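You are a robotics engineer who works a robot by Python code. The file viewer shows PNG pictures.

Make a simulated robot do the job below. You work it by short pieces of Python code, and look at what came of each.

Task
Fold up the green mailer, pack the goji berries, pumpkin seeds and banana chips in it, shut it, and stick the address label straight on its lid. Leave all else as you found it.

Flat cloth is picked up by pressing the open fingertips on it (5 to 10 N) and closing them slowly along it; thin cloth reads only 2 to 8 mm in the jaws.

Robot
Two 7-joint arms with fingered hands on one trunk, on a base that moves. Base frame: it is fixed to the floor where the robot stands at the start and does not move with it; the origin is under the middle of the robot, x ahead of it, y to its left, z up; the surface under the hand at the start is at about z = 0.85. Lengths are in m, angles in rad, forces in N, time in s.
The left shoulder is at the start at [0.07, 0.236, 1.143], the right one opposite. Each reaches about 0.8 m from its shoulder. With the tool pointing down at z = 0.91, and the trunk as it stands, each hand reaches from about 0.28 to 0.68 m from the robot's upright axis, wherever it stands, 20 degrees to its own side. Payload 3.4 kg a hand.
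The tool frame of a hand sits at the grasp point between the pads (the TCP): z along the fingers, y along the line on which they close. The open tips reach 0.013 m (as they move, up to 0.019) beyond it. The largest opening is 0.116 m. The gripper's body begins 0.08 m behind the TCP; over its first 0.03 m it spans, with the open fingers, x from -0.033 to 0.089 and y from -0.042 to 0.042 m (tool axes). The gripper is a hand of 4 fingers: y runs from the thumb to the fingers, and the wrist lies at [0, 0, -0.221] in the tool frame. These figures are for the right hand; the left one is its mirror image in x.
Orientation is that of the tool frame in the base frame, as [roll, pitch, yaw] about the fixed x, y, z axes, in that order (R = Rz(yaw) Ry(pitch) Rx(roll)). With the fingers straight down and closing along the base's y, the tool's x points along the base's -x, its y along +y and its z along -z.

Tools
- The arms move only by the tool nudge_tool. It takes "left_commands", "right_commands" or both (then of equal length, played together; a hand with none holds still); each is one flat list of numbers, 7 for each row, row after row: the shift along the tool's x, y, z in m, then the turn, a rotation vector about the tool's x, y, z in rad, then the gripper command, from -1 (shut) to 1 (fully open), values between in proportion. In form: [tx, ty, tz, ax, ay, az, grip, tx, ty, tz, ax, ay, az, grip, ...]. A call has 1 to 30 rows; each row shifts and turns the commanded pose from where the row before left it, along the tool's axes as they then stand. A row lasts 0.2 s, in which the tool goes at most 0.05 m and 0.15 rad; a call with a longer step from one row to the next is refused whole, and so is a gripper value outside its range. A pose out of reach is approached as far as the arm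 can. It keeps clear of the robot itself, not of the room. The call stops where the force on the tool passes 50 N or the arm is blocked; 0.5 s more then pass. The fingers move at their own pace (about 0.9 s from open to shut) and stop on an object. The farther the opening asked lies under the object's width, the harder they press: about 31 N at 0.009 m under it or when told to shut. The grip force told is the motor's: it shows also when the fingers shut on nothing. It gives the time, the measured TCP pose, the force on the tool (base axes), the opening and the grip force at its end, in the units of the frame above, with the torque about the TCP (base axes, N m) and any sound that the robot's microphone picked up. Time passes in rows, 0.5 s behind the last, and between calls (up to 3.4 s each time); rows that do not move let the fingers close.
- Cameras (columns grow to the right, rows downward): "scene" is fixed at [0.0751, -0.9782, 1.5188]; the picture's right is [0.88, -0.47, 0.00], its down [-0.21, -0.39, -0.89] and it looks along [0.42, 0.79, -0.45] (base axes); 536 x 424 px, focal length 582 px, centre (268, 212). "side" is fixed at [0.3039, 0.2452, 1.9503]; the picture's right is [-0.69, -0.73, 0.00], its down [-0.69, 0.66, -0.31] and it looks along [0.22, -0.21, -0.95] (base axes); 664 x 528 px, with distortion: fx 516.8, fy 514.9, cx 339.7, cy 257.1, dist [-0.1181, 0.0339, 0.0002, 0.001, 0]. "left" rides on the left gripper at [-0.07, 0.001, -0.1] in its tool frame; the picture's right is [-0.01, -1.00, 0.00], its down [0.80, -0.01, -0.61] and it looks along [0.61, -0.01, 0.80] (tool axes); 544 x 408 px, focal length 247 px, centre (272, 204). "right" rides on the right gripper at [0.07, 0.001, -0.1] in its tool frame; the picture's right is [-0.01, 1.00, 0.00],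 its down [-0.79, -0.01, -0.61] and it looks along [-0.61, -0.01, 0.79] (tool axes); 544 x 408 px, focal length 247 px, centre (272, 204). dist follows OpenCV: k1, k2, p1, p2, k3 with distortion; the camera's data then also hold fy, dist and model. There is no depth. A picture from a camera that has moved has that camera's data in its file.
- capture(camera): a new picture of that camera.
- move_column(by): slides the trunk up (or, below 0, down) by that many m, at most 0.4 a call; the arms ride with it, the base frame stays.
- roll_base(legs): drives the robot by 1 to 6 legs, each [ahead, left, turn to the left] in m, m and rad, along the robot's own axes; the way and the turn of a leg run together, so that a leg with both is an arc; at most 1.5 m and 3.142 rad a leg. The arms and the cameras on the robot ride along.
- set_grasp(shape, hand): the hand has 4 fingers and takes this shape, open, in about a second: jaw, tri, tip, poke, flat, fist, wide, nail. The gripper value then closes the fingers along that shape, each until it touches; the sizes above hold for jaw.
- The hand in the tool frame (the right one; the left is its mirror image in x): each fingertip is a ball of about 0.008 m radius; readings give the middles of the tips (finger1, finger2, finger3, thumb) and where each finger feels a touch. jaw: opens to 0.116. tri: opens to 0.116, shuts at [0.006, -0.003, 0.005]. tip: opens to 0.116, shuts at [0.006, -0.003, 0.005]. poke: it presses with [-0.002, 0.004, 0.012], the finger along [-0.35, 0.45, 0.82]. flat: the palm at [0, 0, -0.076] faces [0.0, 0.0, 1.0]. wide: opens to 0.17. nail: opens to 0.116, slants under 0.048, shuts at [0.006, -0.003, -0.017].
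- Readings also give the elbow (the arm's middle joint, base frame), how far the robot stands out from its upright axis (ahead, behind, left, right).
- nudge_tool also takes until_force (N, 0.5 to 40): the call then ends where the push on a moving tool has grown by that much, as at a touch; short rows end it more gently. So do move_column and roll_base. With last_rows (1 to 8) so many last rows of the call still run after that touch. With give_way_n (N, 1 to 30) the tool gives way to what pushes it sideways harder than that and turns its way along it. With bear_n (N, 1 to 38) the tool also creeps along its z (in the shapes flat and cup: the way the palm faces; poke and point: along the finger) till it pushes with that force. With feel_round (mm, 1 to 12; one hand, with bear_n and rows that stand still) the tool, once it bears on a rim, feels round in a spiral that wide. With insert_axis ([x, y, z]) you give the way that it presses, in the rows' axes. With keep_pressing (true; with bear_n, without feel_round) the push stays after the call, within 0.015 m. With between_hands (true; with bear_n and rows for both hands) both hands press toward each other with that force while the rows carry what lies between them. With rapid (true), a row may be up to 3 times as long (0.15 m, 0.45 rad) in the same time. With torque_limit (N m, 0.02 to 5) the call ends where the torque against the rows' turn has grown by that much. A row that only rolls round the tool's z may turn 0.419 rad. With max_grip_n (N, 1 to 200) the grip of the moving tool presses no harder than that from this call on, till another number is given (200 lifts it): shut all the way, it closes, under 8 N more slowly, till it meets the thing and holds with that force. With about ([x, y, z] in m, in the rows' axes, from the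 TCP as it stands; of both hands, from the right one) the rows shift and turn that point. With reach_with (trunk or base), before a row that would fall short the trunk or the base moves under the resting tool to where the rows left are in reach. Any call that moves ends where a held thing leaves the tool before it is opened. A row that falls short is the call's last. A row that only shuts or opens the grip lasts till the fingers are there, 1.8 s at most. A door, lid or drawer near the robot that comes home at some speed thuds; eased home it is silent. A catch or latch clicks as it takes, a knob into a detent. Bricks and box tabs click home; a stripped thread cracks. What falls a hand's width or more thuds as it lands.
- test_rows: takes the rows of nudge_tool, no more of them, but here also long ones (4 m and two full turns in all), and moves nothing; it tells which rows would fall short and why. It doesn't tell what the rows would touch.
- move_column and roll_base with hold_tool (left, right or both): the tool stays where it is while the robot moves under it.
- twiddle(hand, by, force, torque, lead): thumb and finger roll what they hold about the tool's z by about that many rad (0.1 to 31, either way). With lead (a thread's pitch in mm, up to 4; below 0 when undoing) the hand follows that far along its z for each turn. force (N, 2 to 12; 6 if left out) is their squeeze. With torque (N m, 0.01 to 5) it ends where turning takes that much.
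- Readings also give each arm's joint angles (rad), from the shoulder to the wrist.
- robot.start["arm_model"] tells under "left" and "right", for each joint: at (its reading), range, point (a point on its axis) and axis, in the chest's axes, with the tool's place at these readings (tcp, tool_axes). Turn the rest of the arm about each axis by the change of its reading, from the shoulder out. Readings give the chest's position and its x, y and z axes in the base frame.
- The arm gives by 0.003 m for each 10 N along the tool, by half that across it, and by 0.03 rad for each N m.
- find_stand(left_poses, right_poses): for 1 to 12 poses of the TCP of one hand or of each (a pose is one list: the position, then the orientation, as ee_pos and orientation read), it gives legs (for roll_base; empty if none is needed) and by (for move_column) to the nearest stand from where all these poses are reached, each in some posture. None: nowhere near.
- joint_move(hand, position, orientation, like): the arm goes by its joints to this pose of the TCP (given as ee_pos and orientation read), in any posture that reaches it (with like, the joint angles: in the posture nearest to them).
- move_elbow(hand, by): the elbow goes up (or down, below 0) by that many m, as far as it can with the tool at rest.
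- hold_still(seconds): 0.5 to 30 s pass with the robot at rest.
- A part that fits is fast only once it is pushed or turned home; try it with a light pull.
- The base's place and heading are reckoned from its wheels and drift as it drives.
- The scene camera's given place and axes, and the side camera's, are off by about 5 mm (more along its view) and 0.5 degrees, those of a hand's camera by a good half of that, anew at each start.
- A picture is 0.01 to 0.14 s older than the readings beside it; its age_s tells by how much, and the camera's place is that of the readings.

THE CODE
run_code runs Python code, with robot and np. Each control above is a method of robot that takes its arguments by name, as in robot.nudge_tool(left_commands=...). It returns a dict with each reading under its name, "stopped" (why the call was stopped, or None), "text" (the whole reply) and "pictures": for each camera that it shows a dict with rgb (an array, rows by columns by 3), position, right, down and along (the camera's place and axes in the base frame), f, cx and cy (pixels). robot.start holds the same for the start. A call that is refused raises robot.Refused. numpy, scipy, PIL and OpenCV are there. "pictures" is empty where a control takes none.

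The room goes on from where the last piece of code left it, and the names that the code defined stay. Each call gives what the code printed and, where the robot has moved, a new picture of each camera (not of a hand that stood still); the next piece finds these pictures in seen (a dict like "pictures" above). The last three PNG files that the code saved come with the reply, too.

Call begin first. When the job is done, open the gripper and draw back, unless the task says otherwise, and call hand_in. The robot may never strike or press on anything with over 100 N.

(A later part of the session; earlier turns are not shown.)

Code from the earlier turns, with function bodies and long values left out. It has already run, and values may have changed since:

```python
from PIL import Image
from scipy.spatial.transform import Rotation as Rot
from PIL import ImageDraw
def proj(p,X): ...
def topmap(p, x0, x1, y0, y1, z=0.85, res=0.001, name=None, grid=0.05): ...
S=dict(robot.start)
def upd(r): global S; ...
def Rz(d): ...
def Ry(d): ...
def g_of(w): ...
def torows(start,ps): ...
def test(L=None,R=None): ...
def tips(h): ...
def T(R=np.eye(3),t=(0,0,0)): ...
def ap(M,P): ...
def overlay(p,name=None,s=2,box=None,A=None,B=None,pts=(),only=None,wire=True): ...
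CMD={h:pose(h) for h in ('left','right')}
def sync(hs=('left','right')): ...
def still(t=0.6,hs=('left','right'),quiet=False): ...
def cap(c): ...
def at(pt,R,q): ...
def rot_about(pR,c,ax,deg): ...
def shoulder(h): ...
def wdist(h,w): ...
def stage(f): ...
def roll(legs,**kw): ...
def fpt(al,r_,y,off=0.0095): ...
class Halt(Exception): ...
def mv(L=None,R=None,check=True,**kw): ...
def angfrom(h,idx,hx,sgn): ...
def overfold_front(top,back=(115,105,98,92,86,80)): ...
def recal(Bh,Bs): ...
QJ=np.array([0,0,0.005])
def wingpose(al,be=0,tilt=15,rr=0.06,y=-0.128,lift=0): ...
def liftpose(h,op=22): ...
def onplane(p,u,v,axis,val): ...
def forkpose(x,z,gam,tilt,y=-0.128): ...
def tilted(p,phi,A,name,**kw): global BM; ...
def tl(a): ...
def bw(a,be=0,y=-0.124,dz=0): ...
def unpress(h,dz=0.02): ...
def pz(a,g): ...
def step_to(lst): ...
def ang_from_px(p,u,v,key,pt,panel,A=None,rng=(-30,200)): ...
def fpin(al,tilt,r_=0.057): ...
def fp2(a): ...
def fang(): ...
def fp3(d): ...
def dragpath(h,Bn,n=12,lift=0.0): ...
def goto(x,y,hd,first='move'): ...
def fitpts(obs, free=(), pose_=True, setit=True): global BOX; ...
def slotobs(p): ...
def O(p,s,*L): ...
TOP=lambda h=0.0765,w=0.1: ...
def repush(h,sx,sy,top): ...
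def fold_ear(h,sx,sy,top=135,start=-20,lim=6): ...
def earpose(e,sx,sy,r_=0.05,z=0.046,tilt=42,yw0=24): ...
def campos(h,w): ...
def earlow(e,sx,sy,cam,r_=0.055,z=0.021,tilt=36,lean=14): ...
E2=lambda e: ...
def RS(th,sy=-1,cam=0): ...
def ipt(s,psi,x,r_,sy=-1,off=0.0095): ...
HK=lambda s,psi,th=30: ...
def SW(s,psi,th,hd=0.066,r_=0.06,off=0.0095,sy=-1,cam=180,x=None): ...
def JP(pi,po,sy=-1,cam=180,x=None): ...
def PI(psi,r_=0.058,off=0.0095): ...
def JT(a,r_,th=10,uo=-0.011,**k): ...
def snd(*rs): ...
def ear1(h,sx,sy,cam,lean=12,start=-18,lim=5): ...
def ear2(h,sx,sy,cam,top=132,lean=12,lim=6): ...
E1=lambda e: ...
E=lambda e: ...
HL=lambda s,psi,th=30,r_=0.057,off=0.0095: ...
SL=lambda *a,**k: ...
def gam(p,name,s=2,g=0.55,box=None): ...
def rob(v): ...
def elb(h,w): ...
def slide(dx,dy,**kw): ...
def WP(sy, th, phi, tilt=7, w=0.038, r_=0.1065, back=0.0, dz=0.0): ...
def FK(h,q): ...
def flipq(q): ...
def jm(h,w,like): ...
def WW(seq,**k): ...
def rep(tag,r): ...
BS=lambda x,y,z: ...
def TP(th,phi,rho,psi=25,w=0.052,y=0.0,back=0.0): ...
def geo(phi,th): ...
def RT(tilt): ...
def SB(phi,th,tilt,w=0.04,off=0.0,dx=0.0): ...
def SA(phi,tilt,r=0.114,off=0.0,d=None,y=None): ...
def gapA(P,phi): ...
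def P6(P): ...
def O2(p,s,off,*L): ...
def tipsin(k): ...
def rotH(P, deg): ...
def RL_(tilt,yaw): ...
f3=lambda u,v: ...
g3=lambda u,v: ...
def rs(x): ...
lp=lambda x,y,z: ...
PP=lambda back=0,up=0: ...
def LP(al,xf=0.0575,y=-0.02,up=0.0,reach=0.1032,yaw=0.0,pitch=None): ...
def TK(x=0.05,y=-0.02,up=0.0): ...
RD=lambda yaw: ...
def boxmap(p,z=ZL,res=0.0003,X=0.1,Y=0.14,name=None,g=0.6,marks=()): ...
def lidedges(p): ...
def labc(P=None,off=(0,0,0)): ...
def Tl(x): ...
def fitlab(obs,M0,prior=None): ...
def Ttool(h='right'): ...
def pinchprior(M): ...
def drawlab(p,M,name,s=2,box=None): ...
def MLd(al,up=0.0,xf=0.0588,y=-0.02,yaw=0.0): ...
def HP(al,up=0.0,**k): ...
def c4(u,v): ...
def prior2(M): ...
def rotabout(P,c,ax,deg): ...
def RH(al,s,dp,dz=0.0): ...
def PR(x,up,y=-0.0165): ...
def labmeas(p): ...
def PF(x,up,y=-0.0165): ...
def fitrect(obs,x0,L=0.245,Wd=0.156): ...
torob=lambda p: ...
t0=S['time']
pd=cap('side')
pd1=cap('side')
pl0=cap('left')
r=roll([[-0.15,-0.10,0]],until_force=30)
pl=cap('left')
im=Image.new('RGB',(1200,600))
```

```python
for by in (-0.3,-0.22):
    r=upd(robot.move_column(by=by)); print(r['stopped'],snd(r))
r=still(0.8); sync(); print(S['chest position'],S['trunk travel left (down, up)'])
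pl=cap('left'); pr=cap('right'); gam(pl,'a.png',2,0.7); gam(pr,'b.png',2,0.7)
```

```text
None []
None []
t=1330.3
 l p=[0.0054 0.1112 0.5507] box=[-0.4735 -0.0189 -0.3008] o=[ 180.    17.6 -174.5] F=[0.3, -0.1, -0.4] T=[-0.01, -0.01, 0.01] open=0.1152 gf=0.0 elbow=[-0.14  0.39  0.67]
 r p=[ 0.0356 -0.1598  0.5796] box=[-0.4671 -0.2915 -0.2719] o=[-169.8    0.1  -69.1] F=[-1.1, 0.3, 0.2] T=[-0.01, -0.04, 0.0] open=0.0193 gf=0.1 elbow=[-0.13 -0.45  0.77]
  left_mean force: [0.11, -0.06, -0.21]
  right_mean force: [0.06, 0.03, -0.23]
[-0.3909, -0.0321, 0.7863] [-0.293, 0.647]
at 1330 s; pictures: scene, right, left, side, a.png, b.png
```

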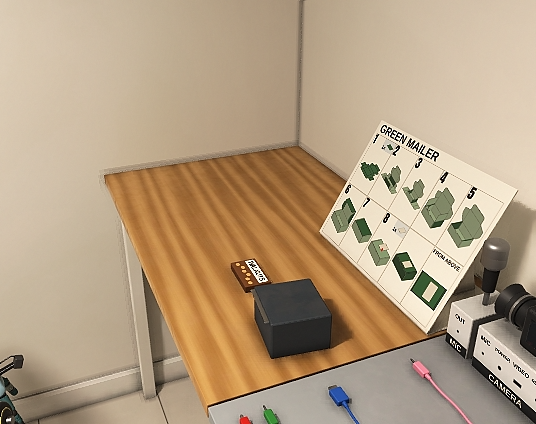

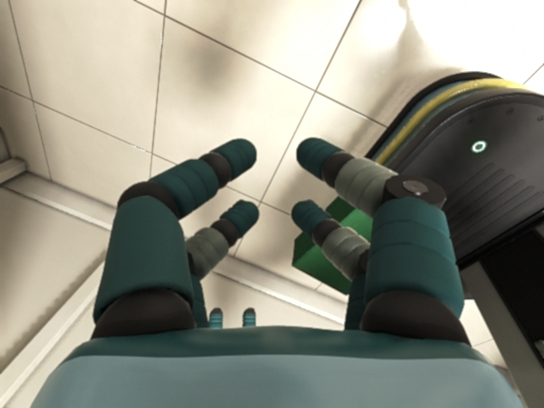

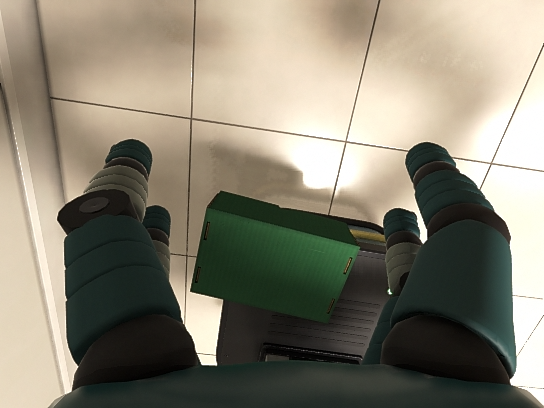

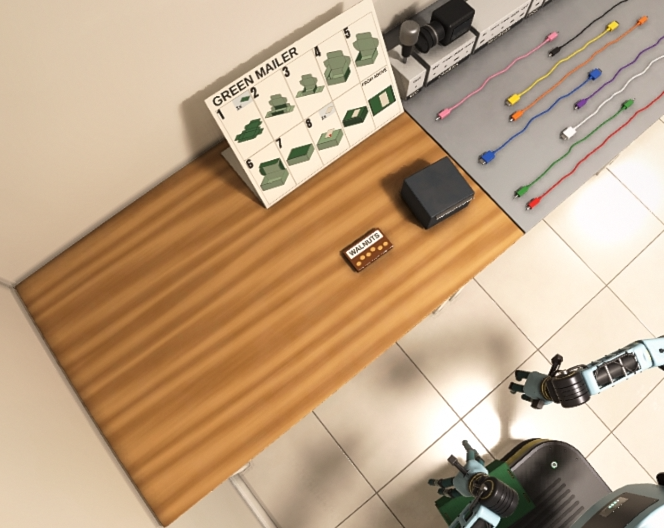

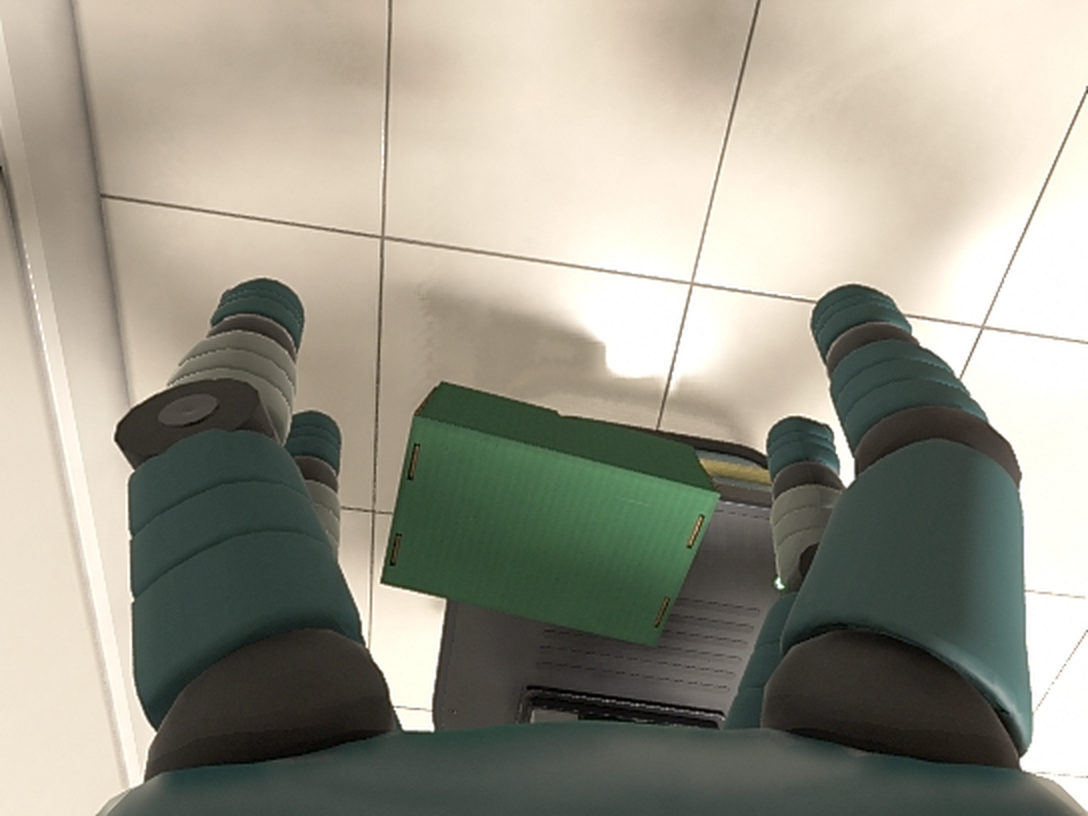

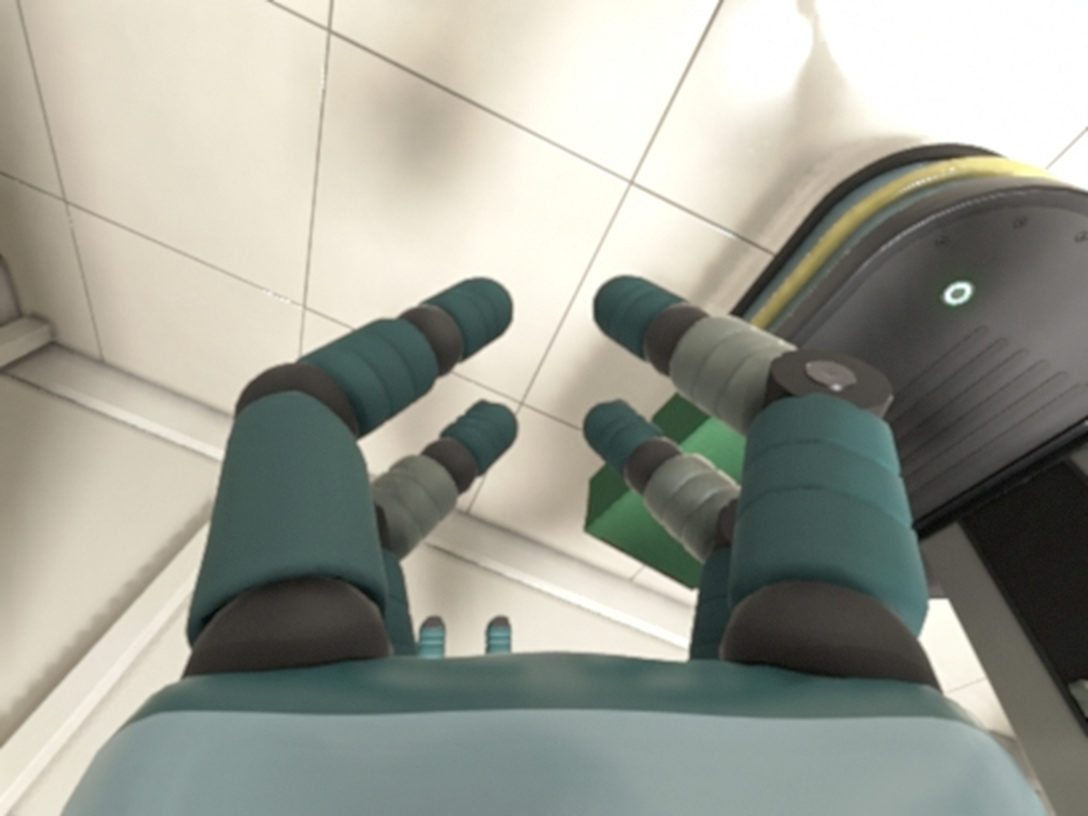

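```python
bq=lambda sx,sy:(sx*0.0775,sy*0.122,-0.0015)
ob=[(pl,414/2,416/2,bq(-1,1)),(pl,719/2,494/2,bq(-1,-1)),(pl,654/2,646/2,bq(1,-1)),(pl,381/2,583/2,bq(1,1)),(pl,442/2,381/2,(-0.083,0.1185,0.077)),(pl,695/2,449/2,(-0.083,-0.1185,0.077)),(pr,585/2,529/2,bq(-1,1)),(pr,589/2,481/2,(-0.083,0.1185,0.077))]
Hd=np.degrees(S['robot x, y, heading'][2])
MB=fitlab(ob,T(Rz(Hd-6)@Ry(180),rob([0.203,0.134,0.317])))
print(torob(MB[:3,3]).round(4),(Rz(-Hd)@MB[:3,:3]).round(3))
def drawbox(p,M,name,s=2,box=None,g=0.7):
    q=dict(p); q['rgb']=(255*(p['rgb']/255.)**g).astype(np.uint8)
    im=overlay(q,None,s,box=box,wire=False); d=ImageDraw.Draw(im); o=np.array(box[:2]) if box else np.zeros(2)
    C=[[(-0.0775,0.122,-0.0015),(-0.0775,-0.122,-0.0015),(0.0775,-0.122,-0.0015),(0.0775,0.122,-0.0015)],[(-0.083,0.122,0.0785),(-0.083,-0.122,0.0785),(0.0775,-0.122,0.0785),(0.0775,0.122,0.0785)]]
    E=[(C[k][i],C[k][(i+1)%4]) for k in (0,1) for i in range(4)]+[(C[0][i],C[1][i]) for i in range(4)]
    for a,b in E:
        L=ap(M,np.linspace(a,b,12)); L=L[(L-p['position'])@p['along']>0.02]
        if len(L)>1: d.line([tuple(u) for u in (proj(p,L)-o)*s],fill=(255,0,255))
    im.save(name)
drawbox(pl,MB,'a.png',4,box=(150,150,400,360))
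def GP(M,px,py,ang,cam_sign,back=0.0,dz=0.0):
    # pinch over the thickness at (px,py) of the box; the hand points along heading ang in the box's xy plane
    z=M[:3,:3]@np.array([np.cos(np.radians(ang)),np.sin(np.radians(ang)),0]); y=M[:3,2]*cam_sign; R=np.c_[np.cross(y,z),y,z]
    p,R=at(ap(M,np.array([px,py,0.038+dz])),R,QJ); return (p-back*z,R)
for name,(px,py,ang) in {'side':(-0.04,0.085,-90),'diag':(-0.045,0.08,-50),'diag2':(-0.048,0.06,-25),'front':(-0.048,0.03,0)}.items():
    for cs in (1,-1):
        P=GP(MB,px,py,ang,cs); Pb=GP(MB,px,py,ang,cs,back=0.08)
        t=robot.find_stand(left_poses=[P6(P),P6(Pb)]); print(name,cs,torob(P[0]).round(3),'wrist',torob(P[0]-0.222*P[1][:,2]).round(3),t['text'].replace('\n',' '))
```

```text
res [-0.2  0.5  0.8  0.7  0.4  0.   0.  -0.1 -0.   0.8 -1.5 -0.6 -1.3  0.7 -0.1 -2.2]
[0.1927 0.1391 0.319 ] [[-0.997  0.078 -0.006]
 [ 0.078  0.997 -0.024]
 [ 0.004 -0.025 -1.   ]]
side 1 [0.239 0.225 0.279] wrist [0.257 0.446 0.273] legs: [] by: -0.2
side -1 [0.239 0.225 0.279] wrist [0.257 0.446 0.273] legs: [] by: -0.2
diag 1 [0.247 0.218 0.279] wrist [0.403 0.376 0.274] legs: [] by: -0.2
diag -1 [0.247 0.218 0.279] wrist [0.403 0.376 0.274] legs: [] by: -0.2
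diag2 1 [0.25  0.196 0.279] wrist [0.458 0.274 0.276] legs: [[0.45, -0.225, 0.0]] by: -0.2
diag2 -1 [0.25  0.196 0.279] wrist [0.458 0.274 0.276] legs: [[0.45, -0.225, 0.0]] by: -0.2
front 1 [0.248 0.164 0.28 ] wrist [0.469 0.147 0.279] legs: [[0.225, -0.3, 0.0]] by: -0.2
front -1 [0.248 0.164 0.28 ] wrist [0.469 0.147 0.279] legs: [[0.225, -0.3, 0.0]] by: -0.2
at 1330 s; pictures: scene, side, a.png
```

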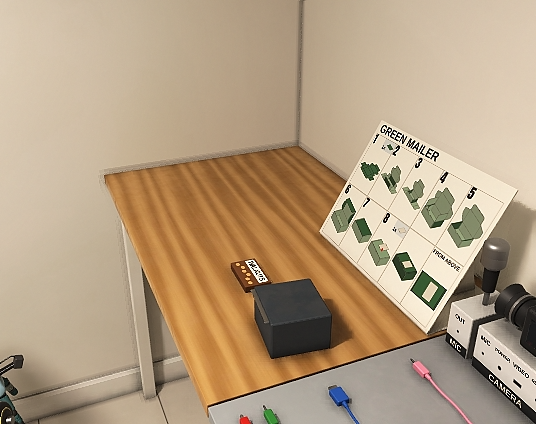

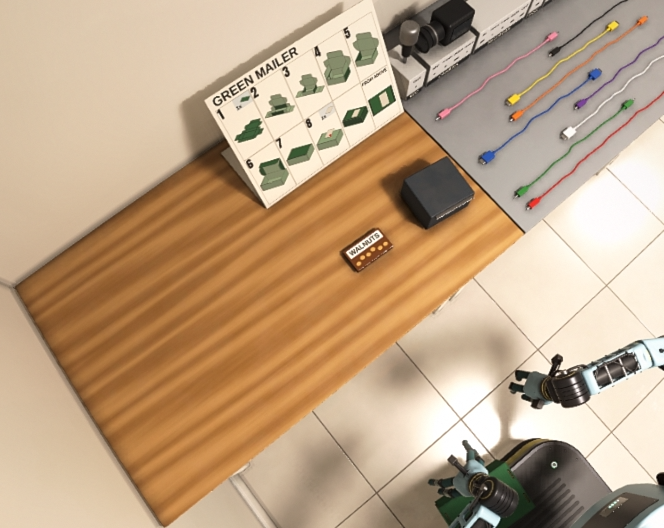

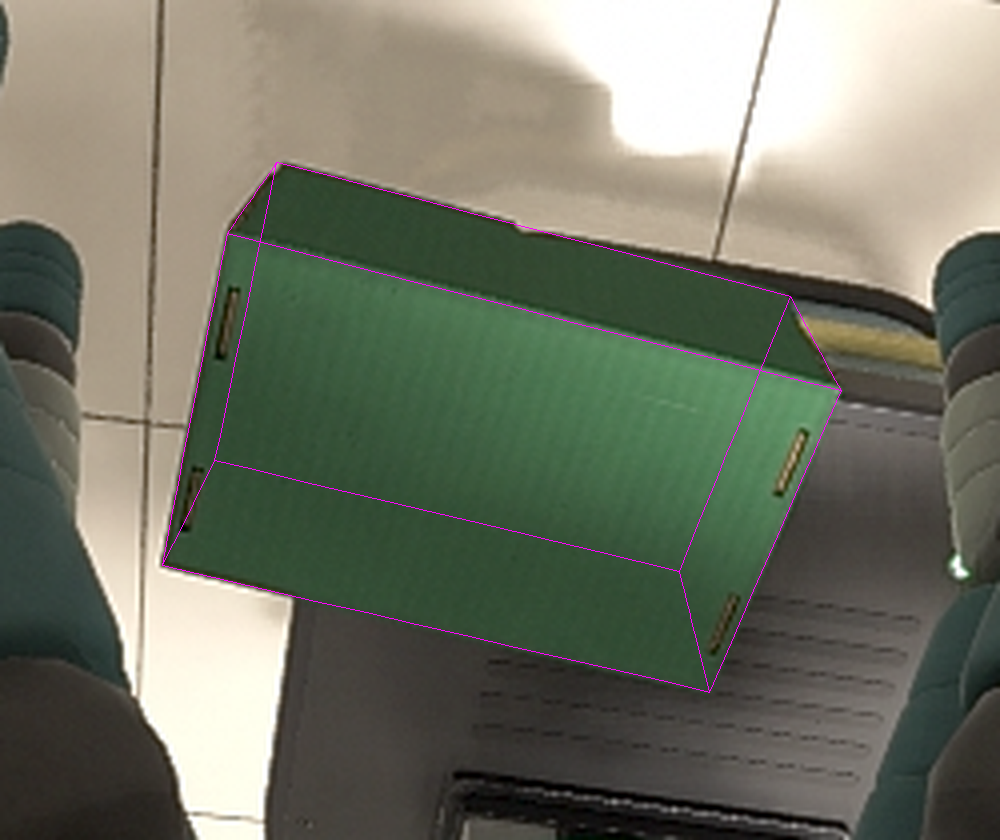

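```python
pR,RR=CMD['right']; pL,RL=CMD['left']
r=mv(R=[(rob([0.44,-0.25,0.62]),RR,1)],L=[(rob([0.40,0.28,0.66]),RL,1)],step=0.03,quiet=True,max_grip_n=200)
r=upd(robot.move_column(by=-0.2)); r=still(0.8); sync(); print(S['chest position'],S['left_joint angles'],S["left joints allow a turn about the tool's z of"])
def Raxis(R,ax,deg): return Rot.from_rotvec(np.radians(deg)*np.array(ax,float)).as_matrix()@R
xr,yr=Rz(Hd)@[1,0,0],Rz(Hd)@[0,1,0]
def chain(cs,px=-0.04,py=0.08,ang=-90):
    P=GP(MB,px,py,ang,cs); Pb=GP(MB,px,py,ang,cs,back=0.08); R=P[1]
    Rd=Raxis(R,np.cross(R[:,2],[0,0,-1]),90)
    W=[(rob([0.36,0.33,0.42]),Rd,1),(Pb[0]+[0.03,0,0.04],Raxis(R,np.cross(R[:,2],[0,0,-1]),30),1),(*Pb,1),(*P,1)]
    Rd2=Rz(-85)@Rd; Ru=Raxis(Rd2,yr,-90)
    W2=[(P[0]+[0,0,0.06],R,1),(rob([0.42,0.22,0.34]),R,1),(rob([0.45,0.22,0.30]),Rd,1),(rob([0.45,0.22,0.30]),Rd2,1),(rob([0.60,0.22,0.33]),Ru,1)]
    return W,W2
for cs in (1,-1):
    W,W2=chain(cs); print(cs,'cam',torob(campos('left',W[-1][:2])).round(2),'final z',(Rz(-Hd)@W2[-1][1][:,2]).round(2),'lid dir',(W2[-1][1][:,1]*cs).round(2)); t=test(L=W+W2)
```

```text
t=1336.8
 l p=[0.0266 0.2189 0.4585] box=[-0.443   0.0865 -0.393 ] o=[ 180.    17.6 -174.5] F=[0.1, 0.7, 0.2] T=[0.0, -0.02, 0.01] open=0.1152 gf=0.0 elbow=[-0.2   0.45  0.55]
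 r p=[ 0.0265 -0.3174  0.4206] box=[-0.4899 -0.4477 -0.4309] o=[-169.8    0.1  -69.1] F=[1.0, 0.0, 0.0] T=[0.02, 0.0, 0.02] open=0.1160 gf=0.1 elbow=[-0.24 -0.53  0.59]
  left_mean force: [0.01, 0.17, 0.22]
  right_mean force: [0.0, -0.19, 0.06]
[-0.3915, -0.0328, 0.587] [0.956, 1.271, -0.6, 2.344, 1.419, -1.827, 2.66] [5.585, -0.349]
1 cam [0.32 0.31 0.28] final z [ 1.   -0.   -0.03] lid dir [0.03 0.01 1.  ]
left hand would fall short: row 3, 4, 5, 6, 7 (row 3: joint 5 at its end (1 is at the shoulder); short by 0.028 m and 0.297 rad; another posture of the arm reaches the last pose; with reach_with the robot looks for a place from which the rows are in reach)
left fingertips at the last pose, as now bent (base frame): [[0.226, 0.124, 0.396], [0.229, 0.162, 0.396], [0.225, 0.161, 0.263], [0.222, 0.123, 0.264]]
-1 cam [0.17 0.33 0.28] final z [ 1.   -0.   -0.03] lid dir [0.03 0.01 1.  ]
left hand would fall short: row 1, 2, 3, 4, 5, 6, 7, 8, 9 (row 1: joint 6, 7 at its end (1 is at the shoulder); short by 0.063 m and 2.531 rad; another posture of the arm reaches the last pose; with reach_with the robot looks for a place from which the rows are in reach)
left fingertips at the last pose, as now bent (base frame): [[0.225, 0.161, 0.263], [0.223, 0.123, 0.263], [0.226, 0.124, 0.396], [0.228, 0.162, 0.395]]
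at 1337 s; pictures: scene, right, left, side
```

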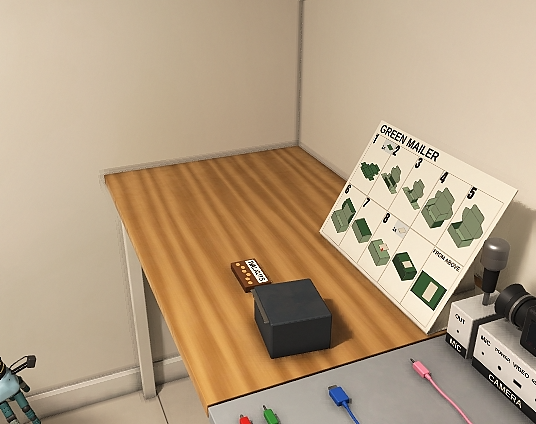

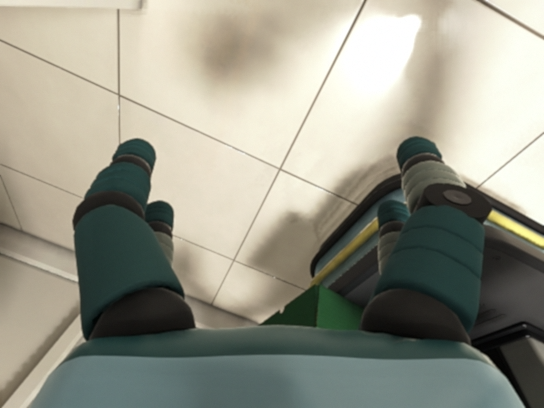

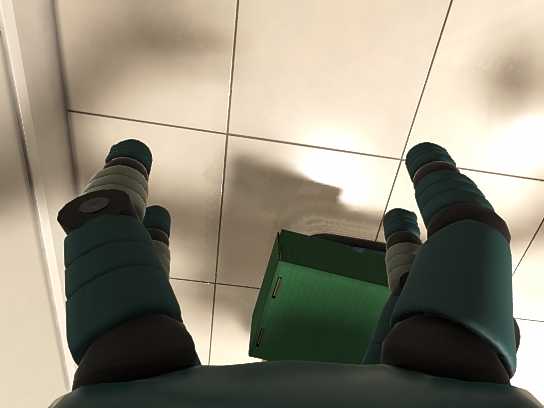

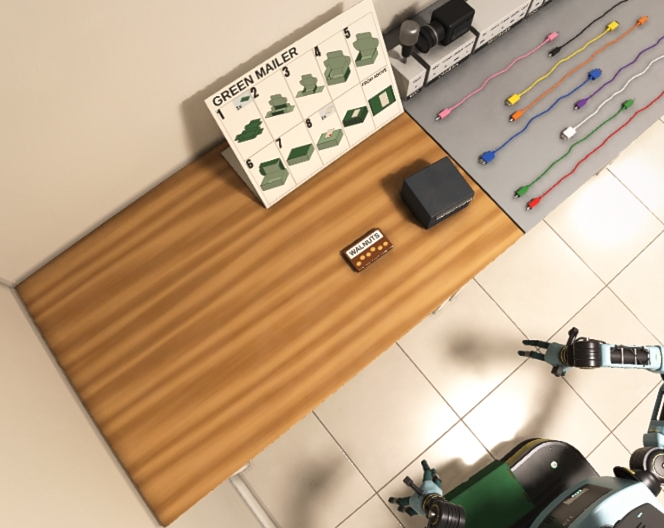

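```python
W,W2=chain(1)
Pm=(rob([0.48,0.30,0.50]),Raxis(W[0][1],yr,-35))
r=mv(L=[(*Pm,1)],step=0.03); print(S['left_joint angles'])
jm('left',Pm,flipq(S['left_joint angles']))
t=test(L=W+W2)
```

```text
t=1338.2
 l p=[0.1065 0.2311 0.4995] box=[-0.3624  0.0917 -0.352 ] o=[178.2  34.9 170.7] F=[0.0, -0.4, 0.0] T=[-0.03, 0.02, -0.03] open=0.1152 gf=0.1 elbow=[-0.21  0.45  0.55]
[0.934, 1.318, -0.543, 2.232, 1.271, -1.541, 2.267]
left None [0.96, 1.292, -0.534, 2.224, -1.864, 1.583, -0.878] [-0.2015, 0.4488, 0.5444]
left hand would fall short: row 9 (row 9: joint 5 at its end (1 is at the shoulder); short by 0.059 m and 0.628 rad; another posture of the arm reaches the last pose; with reach_with the robot looks for a place from which the rows are in reach)
left fingertips at the last pose, as now bent (base frame): [[0.226, 0.124, 0.396], [0.229, 0.162, 0.395], [0.226, 0.16, 0.263], [0.222, 0.122, 0.264]]
at 1344 s; pictures: scene, left, side
```

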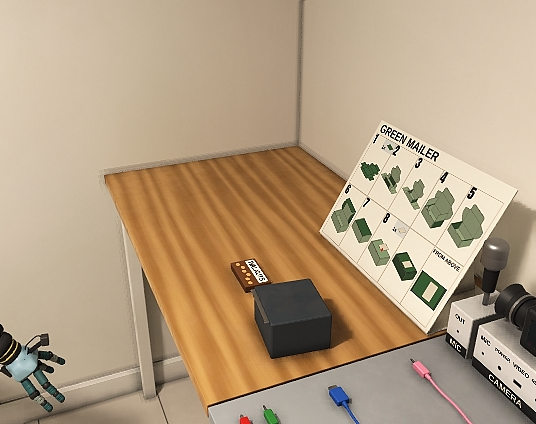

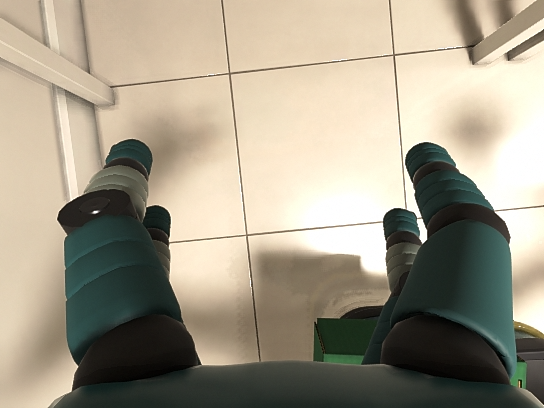

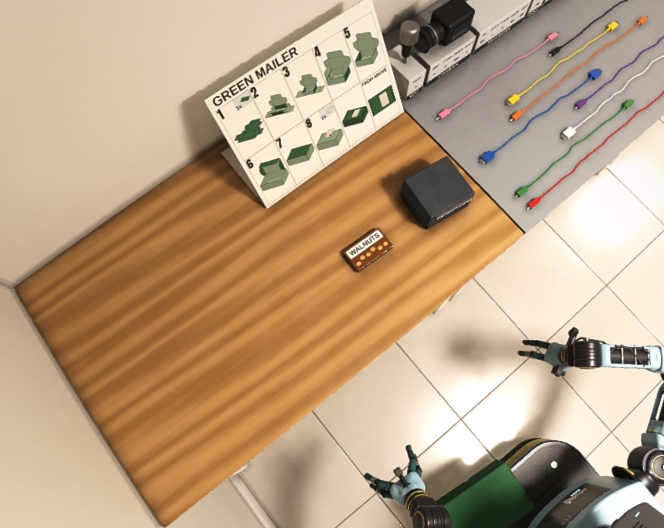

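```python
Rd=W2[2][1]
for hd,pos in ((-20,(0.62,0.16,0.40)),(-35,(0.58,0.12,0.40)),(-35,(0.58,0.12,0.32)),(-50,(0.55,0.08,0.40)),(-50,(0.55,0.08,0.32))):
    Rd2=Rz(-85+hd)@Rd; Ru=Raxis(Rd2,Rz(hd)@yr,-90)
    t=robot.test_rows(left_commands=torows((*CMD['left'],1),[w for w in W+W2[:3]+[(W2[3][0],Rd2,1),(rob(pos),Ru,1)]])); print(hd,pos,t['text'].split('\n')[0][:200])
```

```text
-20 (0.62, 0.16, 0.4) every row is in reach
-35 (0.58, 0.12, 0.4) every row is in reach
-35 (0.58, 0.12, 0.32) every row is in reach
-50 (0.55, 0.08, 0.4) left hand would fall short: row 8, 9 (row 8: joint 7 at its end (1 is at the shoulder); short by 0.0 m and 0.052 rad; another posture of the arm reaches the last pose; with reach_with the robot looks 
-50 (0.55, 0.08, 0.32) left hand would fall short: row 8, 9 (row 8: joint 7 at its end (1 is at the shoulder); short by 0.0 m and 0.052 rad; another posture of the arm reaches the last pose; with reach_with the robot looks
at 1344 s; pictures: scene, side
```

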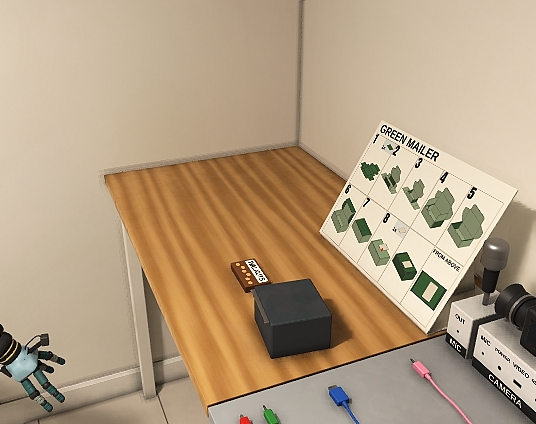

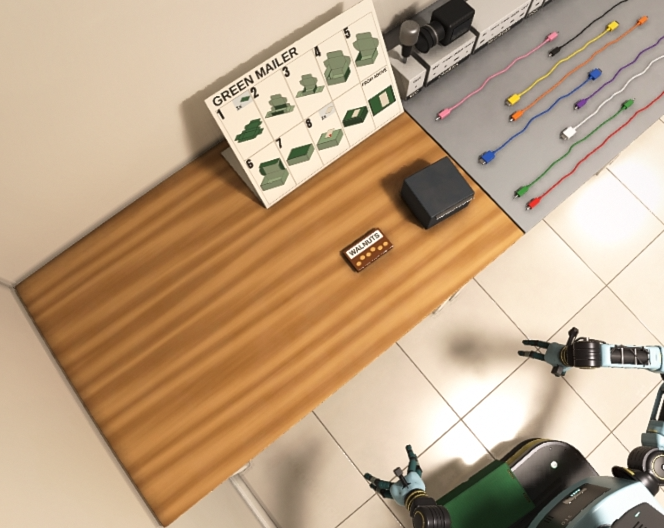

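```python
PX,PY=-0.04,0.08
P=GP(MB,PX,PY,-90,1); R=P[1]; Pb=GP(MB,PX,PY,-90,1,back=0.085)
r=mv(L=[W[0],(Pb[0]+[0.03,0.03,0.04],W[1][1],1),(*Pb,1)],step=0.02,astep=0.1); r=still(0.8,hs=('left',))
pl=cap('left'); drawbox(pl,MB,'a.png',2)
print(np.array([ap(np.linalg.inv(MB),v) for v in tips('left')]).round(4))
```

```text
t=1349.3
 l p=[-0.1276  0.254   0.2755] box=[-0.5936  0.1349 -0.576 ] o=[-88.6  -0.2 171.1] F=[-0.7, -0.2, 0.4] T=[0.02, -0.01, 0.02] open=0.1152 gf=0.1 elbow=[-0.25  0.46  0.53]
t=1350.1
 l p=[-0.1274  0.254   0.2756] box=[-0.5934  0.1349 -0.5759] o=[-88.8  -0.2 171.1] F=[0.0, 0.2, 0.0] T=[0.02, 0.01, 0.01] open=0.1152 gf=0.1 elbow=[-0.25  0.46  0.53]
  left_mean force: [-0.2, -0.39, -0.11]
  right_mean force: [-0.31, 0.05, -0.04]
[[-0.0582  0.1667  0.1049]
 [-0.0206  0.167   0.1052]
 [-0.02    0.1663 -0.0269]
 [-0.0579  0.167  -0.0261]]
at 1350 s; pictures: scene, left, side, a.png
```

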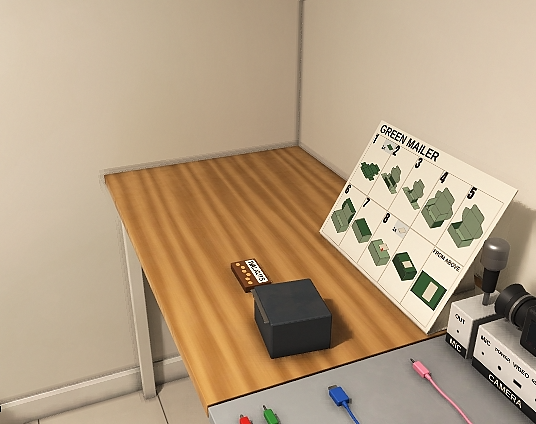

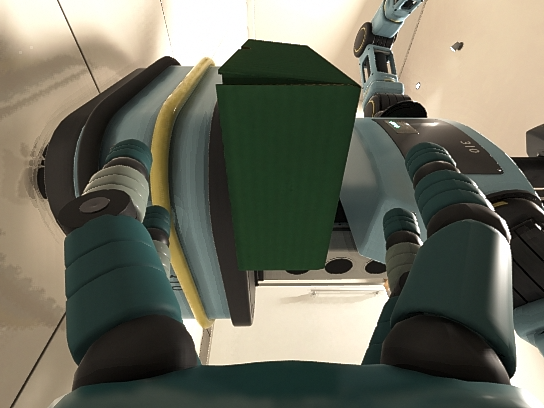

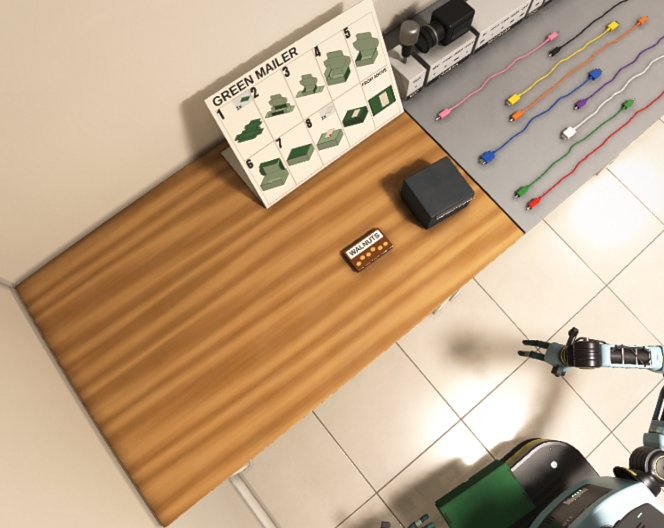

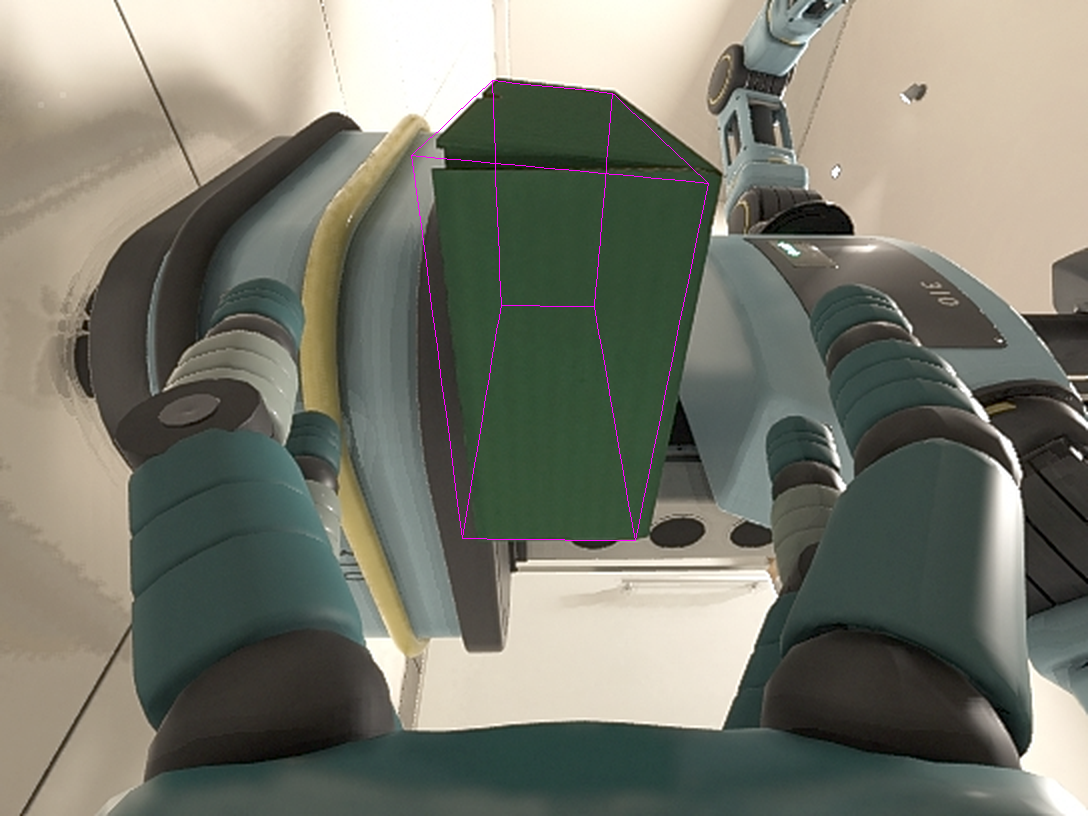

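```python
ob3=ob+[(pl,720/2,177/2,bq(-1,1)),(pl,650/2,537/2,bq(1,1)),(pl,613/2,91/2,bq(-1,-1)),(pl,434/2,169/2,(-0.0775,0.122,0.0785)),(pl,472/2,538/2,(0.0775,0.122,0.0785)),(pl,497/2,79/2,(-0.083,-0.1185,0.077))]
MB=fitlab(ob3,MB); print(torob(MB[:3,3]).round(4),(Rz(-Hd)@MB[:3,:3]).round(3))
P=GP(MB,PX,PY,-90,1,dz=-0.001); R=P[1]
r=mv(L=[(*GP(MB,PX,PY,-90,1,back=0.06,dz=-0.001),1)],step=0.01,quiet=True)
r=mv(L=[(*P,1)],step=0.005,until_force=2.5); r=still(0.8,hs=('left',))
pl=cap('left'); drawbox(pl,MB,'a.png',2)
print(np.array([ap(np.linalg.inv(MB),v) for v in tips('left')]).round(4))
```

```text
res [ 0.3  0.6  2.   0.8  1.   0.4 -0.2  1.  -0.1  0.6 -1.  -0.5 -1.9  1.5 -0.8 -1.4  2.  -1.1 -2.1  0.   0.4  0.4 -1.7  1.1  0.4 -0.4 -0.9  0.8]
[0.1939 0.1379 0.3218] [[-0.996  0.083 -0.008]
 [ 0.083  0.996 -0.009]
 [ 0.007 -0.01  -1.   ]]
t=1354.1
 l p=[-0.1373  0.1682  0.2834] box=[-0.6107  0.0503 -0.5681] o=[-89.3  -0.1 171.1] F=[-0.1, 0.4, -1.0] T=[0.0, -0.02, -0.01] open=0.1152 gf=0.0 elbow=[-0.26  0.46  0.53]
t=1354.9
 l p=[-0.1374  0.1681  0.2835] box=[-0.6108  0.0502 -0.568 ] o=[-89.3  -0.1 171.1] F=[-0.2, 0.6, -0.5] T=[-0.01, -0.03, 0.03] open=0.1152 gf=0.2 elbow=[-0.26  0.46  0.53]
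  left_mean force: [-0.17, 0.03, 0.05]
  right_mean force: [0.05, 0.29, -0.13]
[[-0.0599  0.0807  0.103 ]
 [-0.0223  0.0807  0.1034]
 [-0.0211  0.0808 -0.0287]
 [-0.059   0.0818 -0.028 ]]
at 1355 s; pictures: scene, left, side, a.png
```

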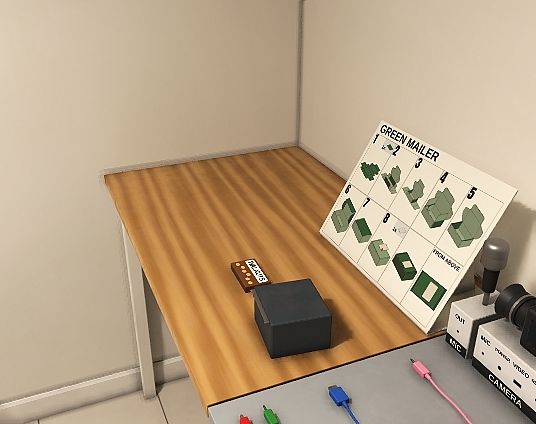

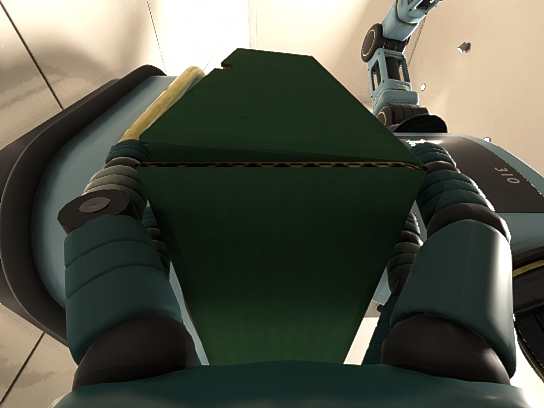

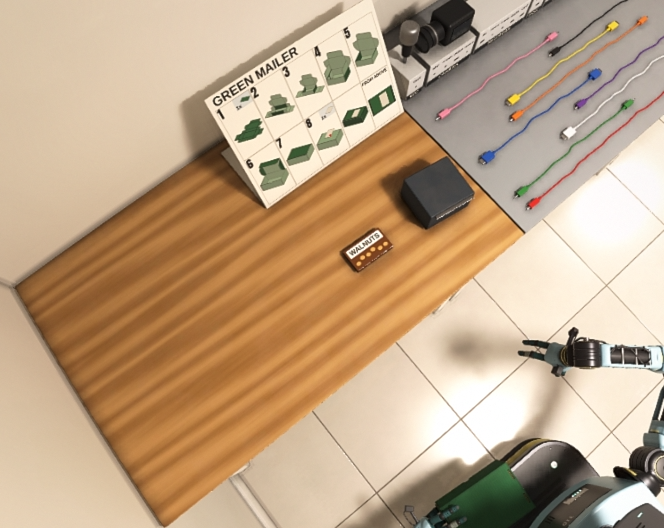

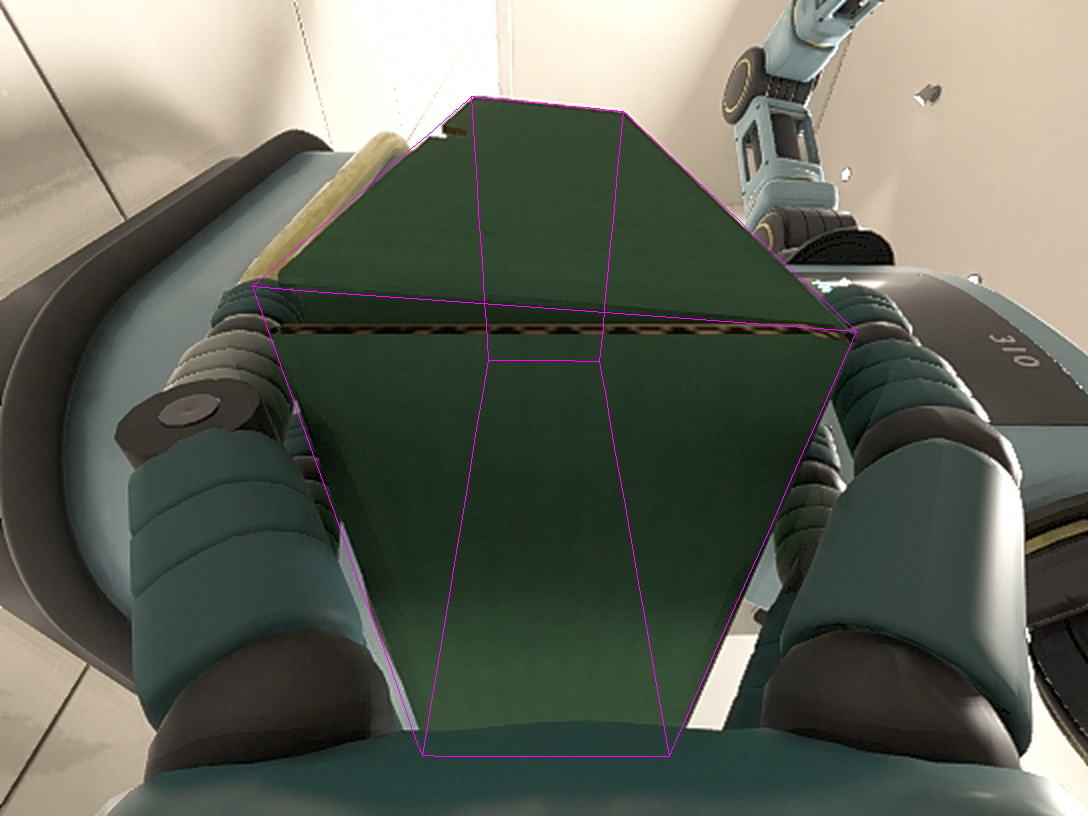

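```python
p,R=CMD['left']; p=p+[0,0,0.0015]
r=mv(L=[(p,R,g_of(0.092))],quiet=True)
r=mv(L=[(p,R,-1)],max_grip_n=24); r=still(1.0,hs=('left',)); print(snd(r))
for dz in (0.004,0.012,0.03):
    r=mv(L=[(p+[0,0,dz],R,-1)],step=0.003,quiet=True); r2=still(0.8,quiet=True); print(dz,r2['left_mean force'],r2['left_torque'],r2['left_opening'],r2['left_gripper_force'],snd(r,r2),r2.get('left_touch'))
pl=cap('left'); gam(pl,'a.png',2,0.7)
```

```text
t=1357.1
 l p=[-0.1393  0.1684  0.2833] box=[-0.6127  0.0507 -0.5682] o=[-89.1  -0.2 171. ] F=[0.0, -0.9, 0.9] T=[-0.11, 0.0, -0.03] open=0.0687 gf=23.9 elbow=[-0.26  0.46  0.53]
  left_mean force: [0.17, 0.14, 0.09]
  left_touch: [[-0.0194, 0.0391, 0.0051], [0.0189, 0.0391, 0.0049], [0.0193, -0.038, 0.0056], [-0.019, -0.0369, 0.0043]]
  right_mean force: [-0.19, -0.03, 0.03]
t=1358.1
 l p=[-0.1393  0.1684  0.2833] box=[-0.6127  0.0507 -0.5682] o=[-89.1  -0.2 171. ] F=[0.9, -0.2, -0.3] T=[-0.1, 0.0, -0.01] open=0.0687 gf=24.2 elbow=[-0.26  0.46  0.53]
  left_mean force: [0.26, -0.14, 0.3]
  left_touch: [[-0.0194, 0.039, 0.0039], [0.0187, 0.039, 0.0054], [0.0191, -0.0377, 0.0056], [-0.0202, -0.0374, 0.0041]]
  right_mean force: [0.09, -0.02, 0.28]
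[]
0.004 [0.26, -0.01, -2.59] [0.19, -0.12, 0.02] 0.0686 24.2 [] [[-0.0197, 0.0384, 0.0052], [0.0187, 0.0393, 0.0055], [0.0198, -0.0377, 0.0044], [-0.0187, -0.0366, 0.0038]]
0.012 [0.25, 0.05, -2.51] [0.15, -0.13, -0.02] 0.0686 23.5 [] [[-0.019, 0.0389, 0.0056], [0.0192, 0.0388, 0.0047], [0.0194, -0.0377, 0.0046], [-0.0195, -0.0363, 0.0044]]
0.03 [-0.16, 0.18, -2.37] [0.18, -0.12, 0.05] 0.0686 23.7 [] [[-0.0187, 0.0389, 0.0058], [0.0189, 0.0396, 0.0049], [0.0186, -0.0377, 0.0051], [-0.0193, -0.037, 0.004]]
at 1364 s; pictures: scene, left, side, a.png
```

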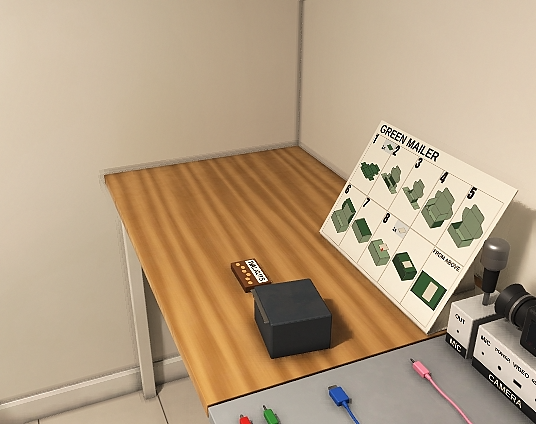

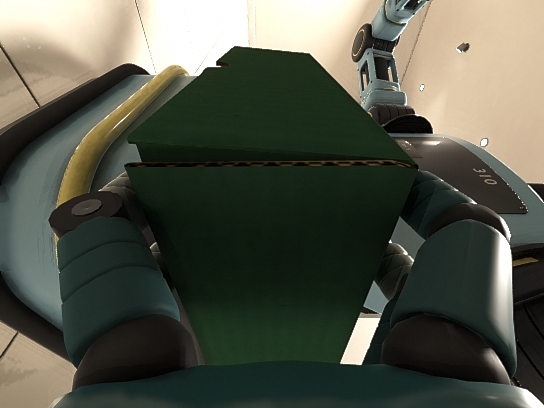

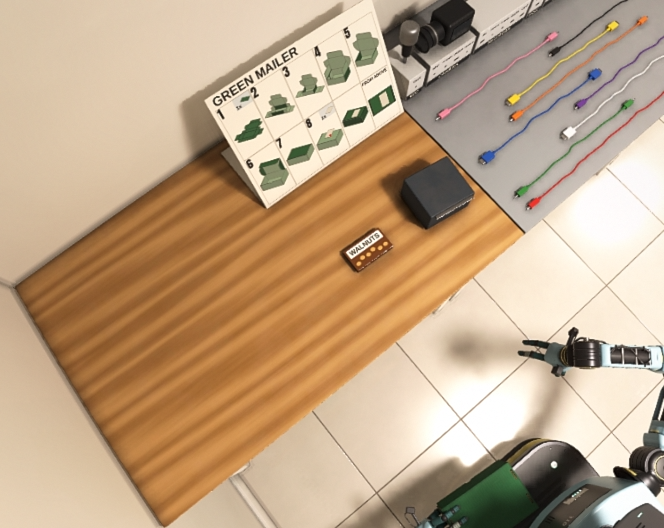

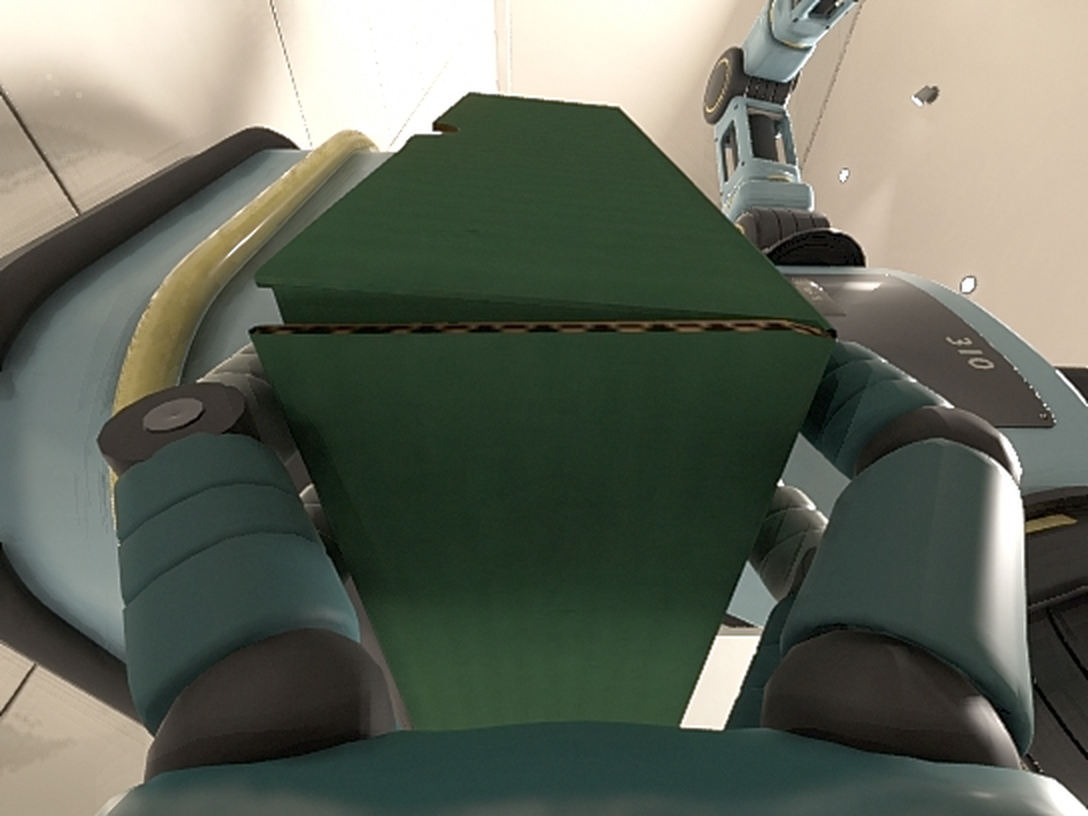

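```python
MBH=np.linalg.inv(T(R,p))@MB   # box in hand
r=mv(L=[(p+[0,0,0.06],R,-1),(rob([0.44,0.23,0.34]),R,-1)],step=0.012,quiet=True)
r=roll([[-0.14,0,0]],until_force=30); Hd=np.degrees(S['robot x, y, heading'][2]); xr,yr=Rz(Hd)@[1,0,0],Rz(Hd)@[0,1,0]
p,R=CMD['left']; Rd=Raxis(R,np.cross(R[:,2],[0,0,-1])/np.linalg.norm(np.cross(R[:,2],[0,0,-1])),np.degrees(np.arccos(-R[2,2])))
def stat(tag):
    r=still(0.8,quiet=True); print(tag,r['left_mean force'],r['left_torque'],r['left_opening'],r['left_gripper_force'],snd(r),[v is not None for v in (r.get('left_touch') or [None]*4)]); return r
stat('level')
r=mv(L=[(rob([0.46,0.22,0.30]),Rd,-1)],step=0.008,astep=0.04,quiet=True); print(snd(r)); stat('hang')
pl=cap('left'); pr=cap('right'); drawbox(pl,Ttool('left')@MBH,'a.png',2); drawbox(pr,Ttool('left')@MBH,'b.png',2)
```

```text
robot [-0.5363, -0.0254, -0.071] [0.545, 0.263, 0.527, 0.551] None
level [0.39, -0.06, -2.51] [0.19, -0.15, -0.01] 0.0686 23.9 [] [True, True, True, True]
[]
hang [0.13, -0.05, -2.77] [-0.07, -0.07, 0.03] 0.0688 23.6 [] [True, True, True, True]
at 1384 s; pictures: scene, right, left, side, a.png, b.png
```

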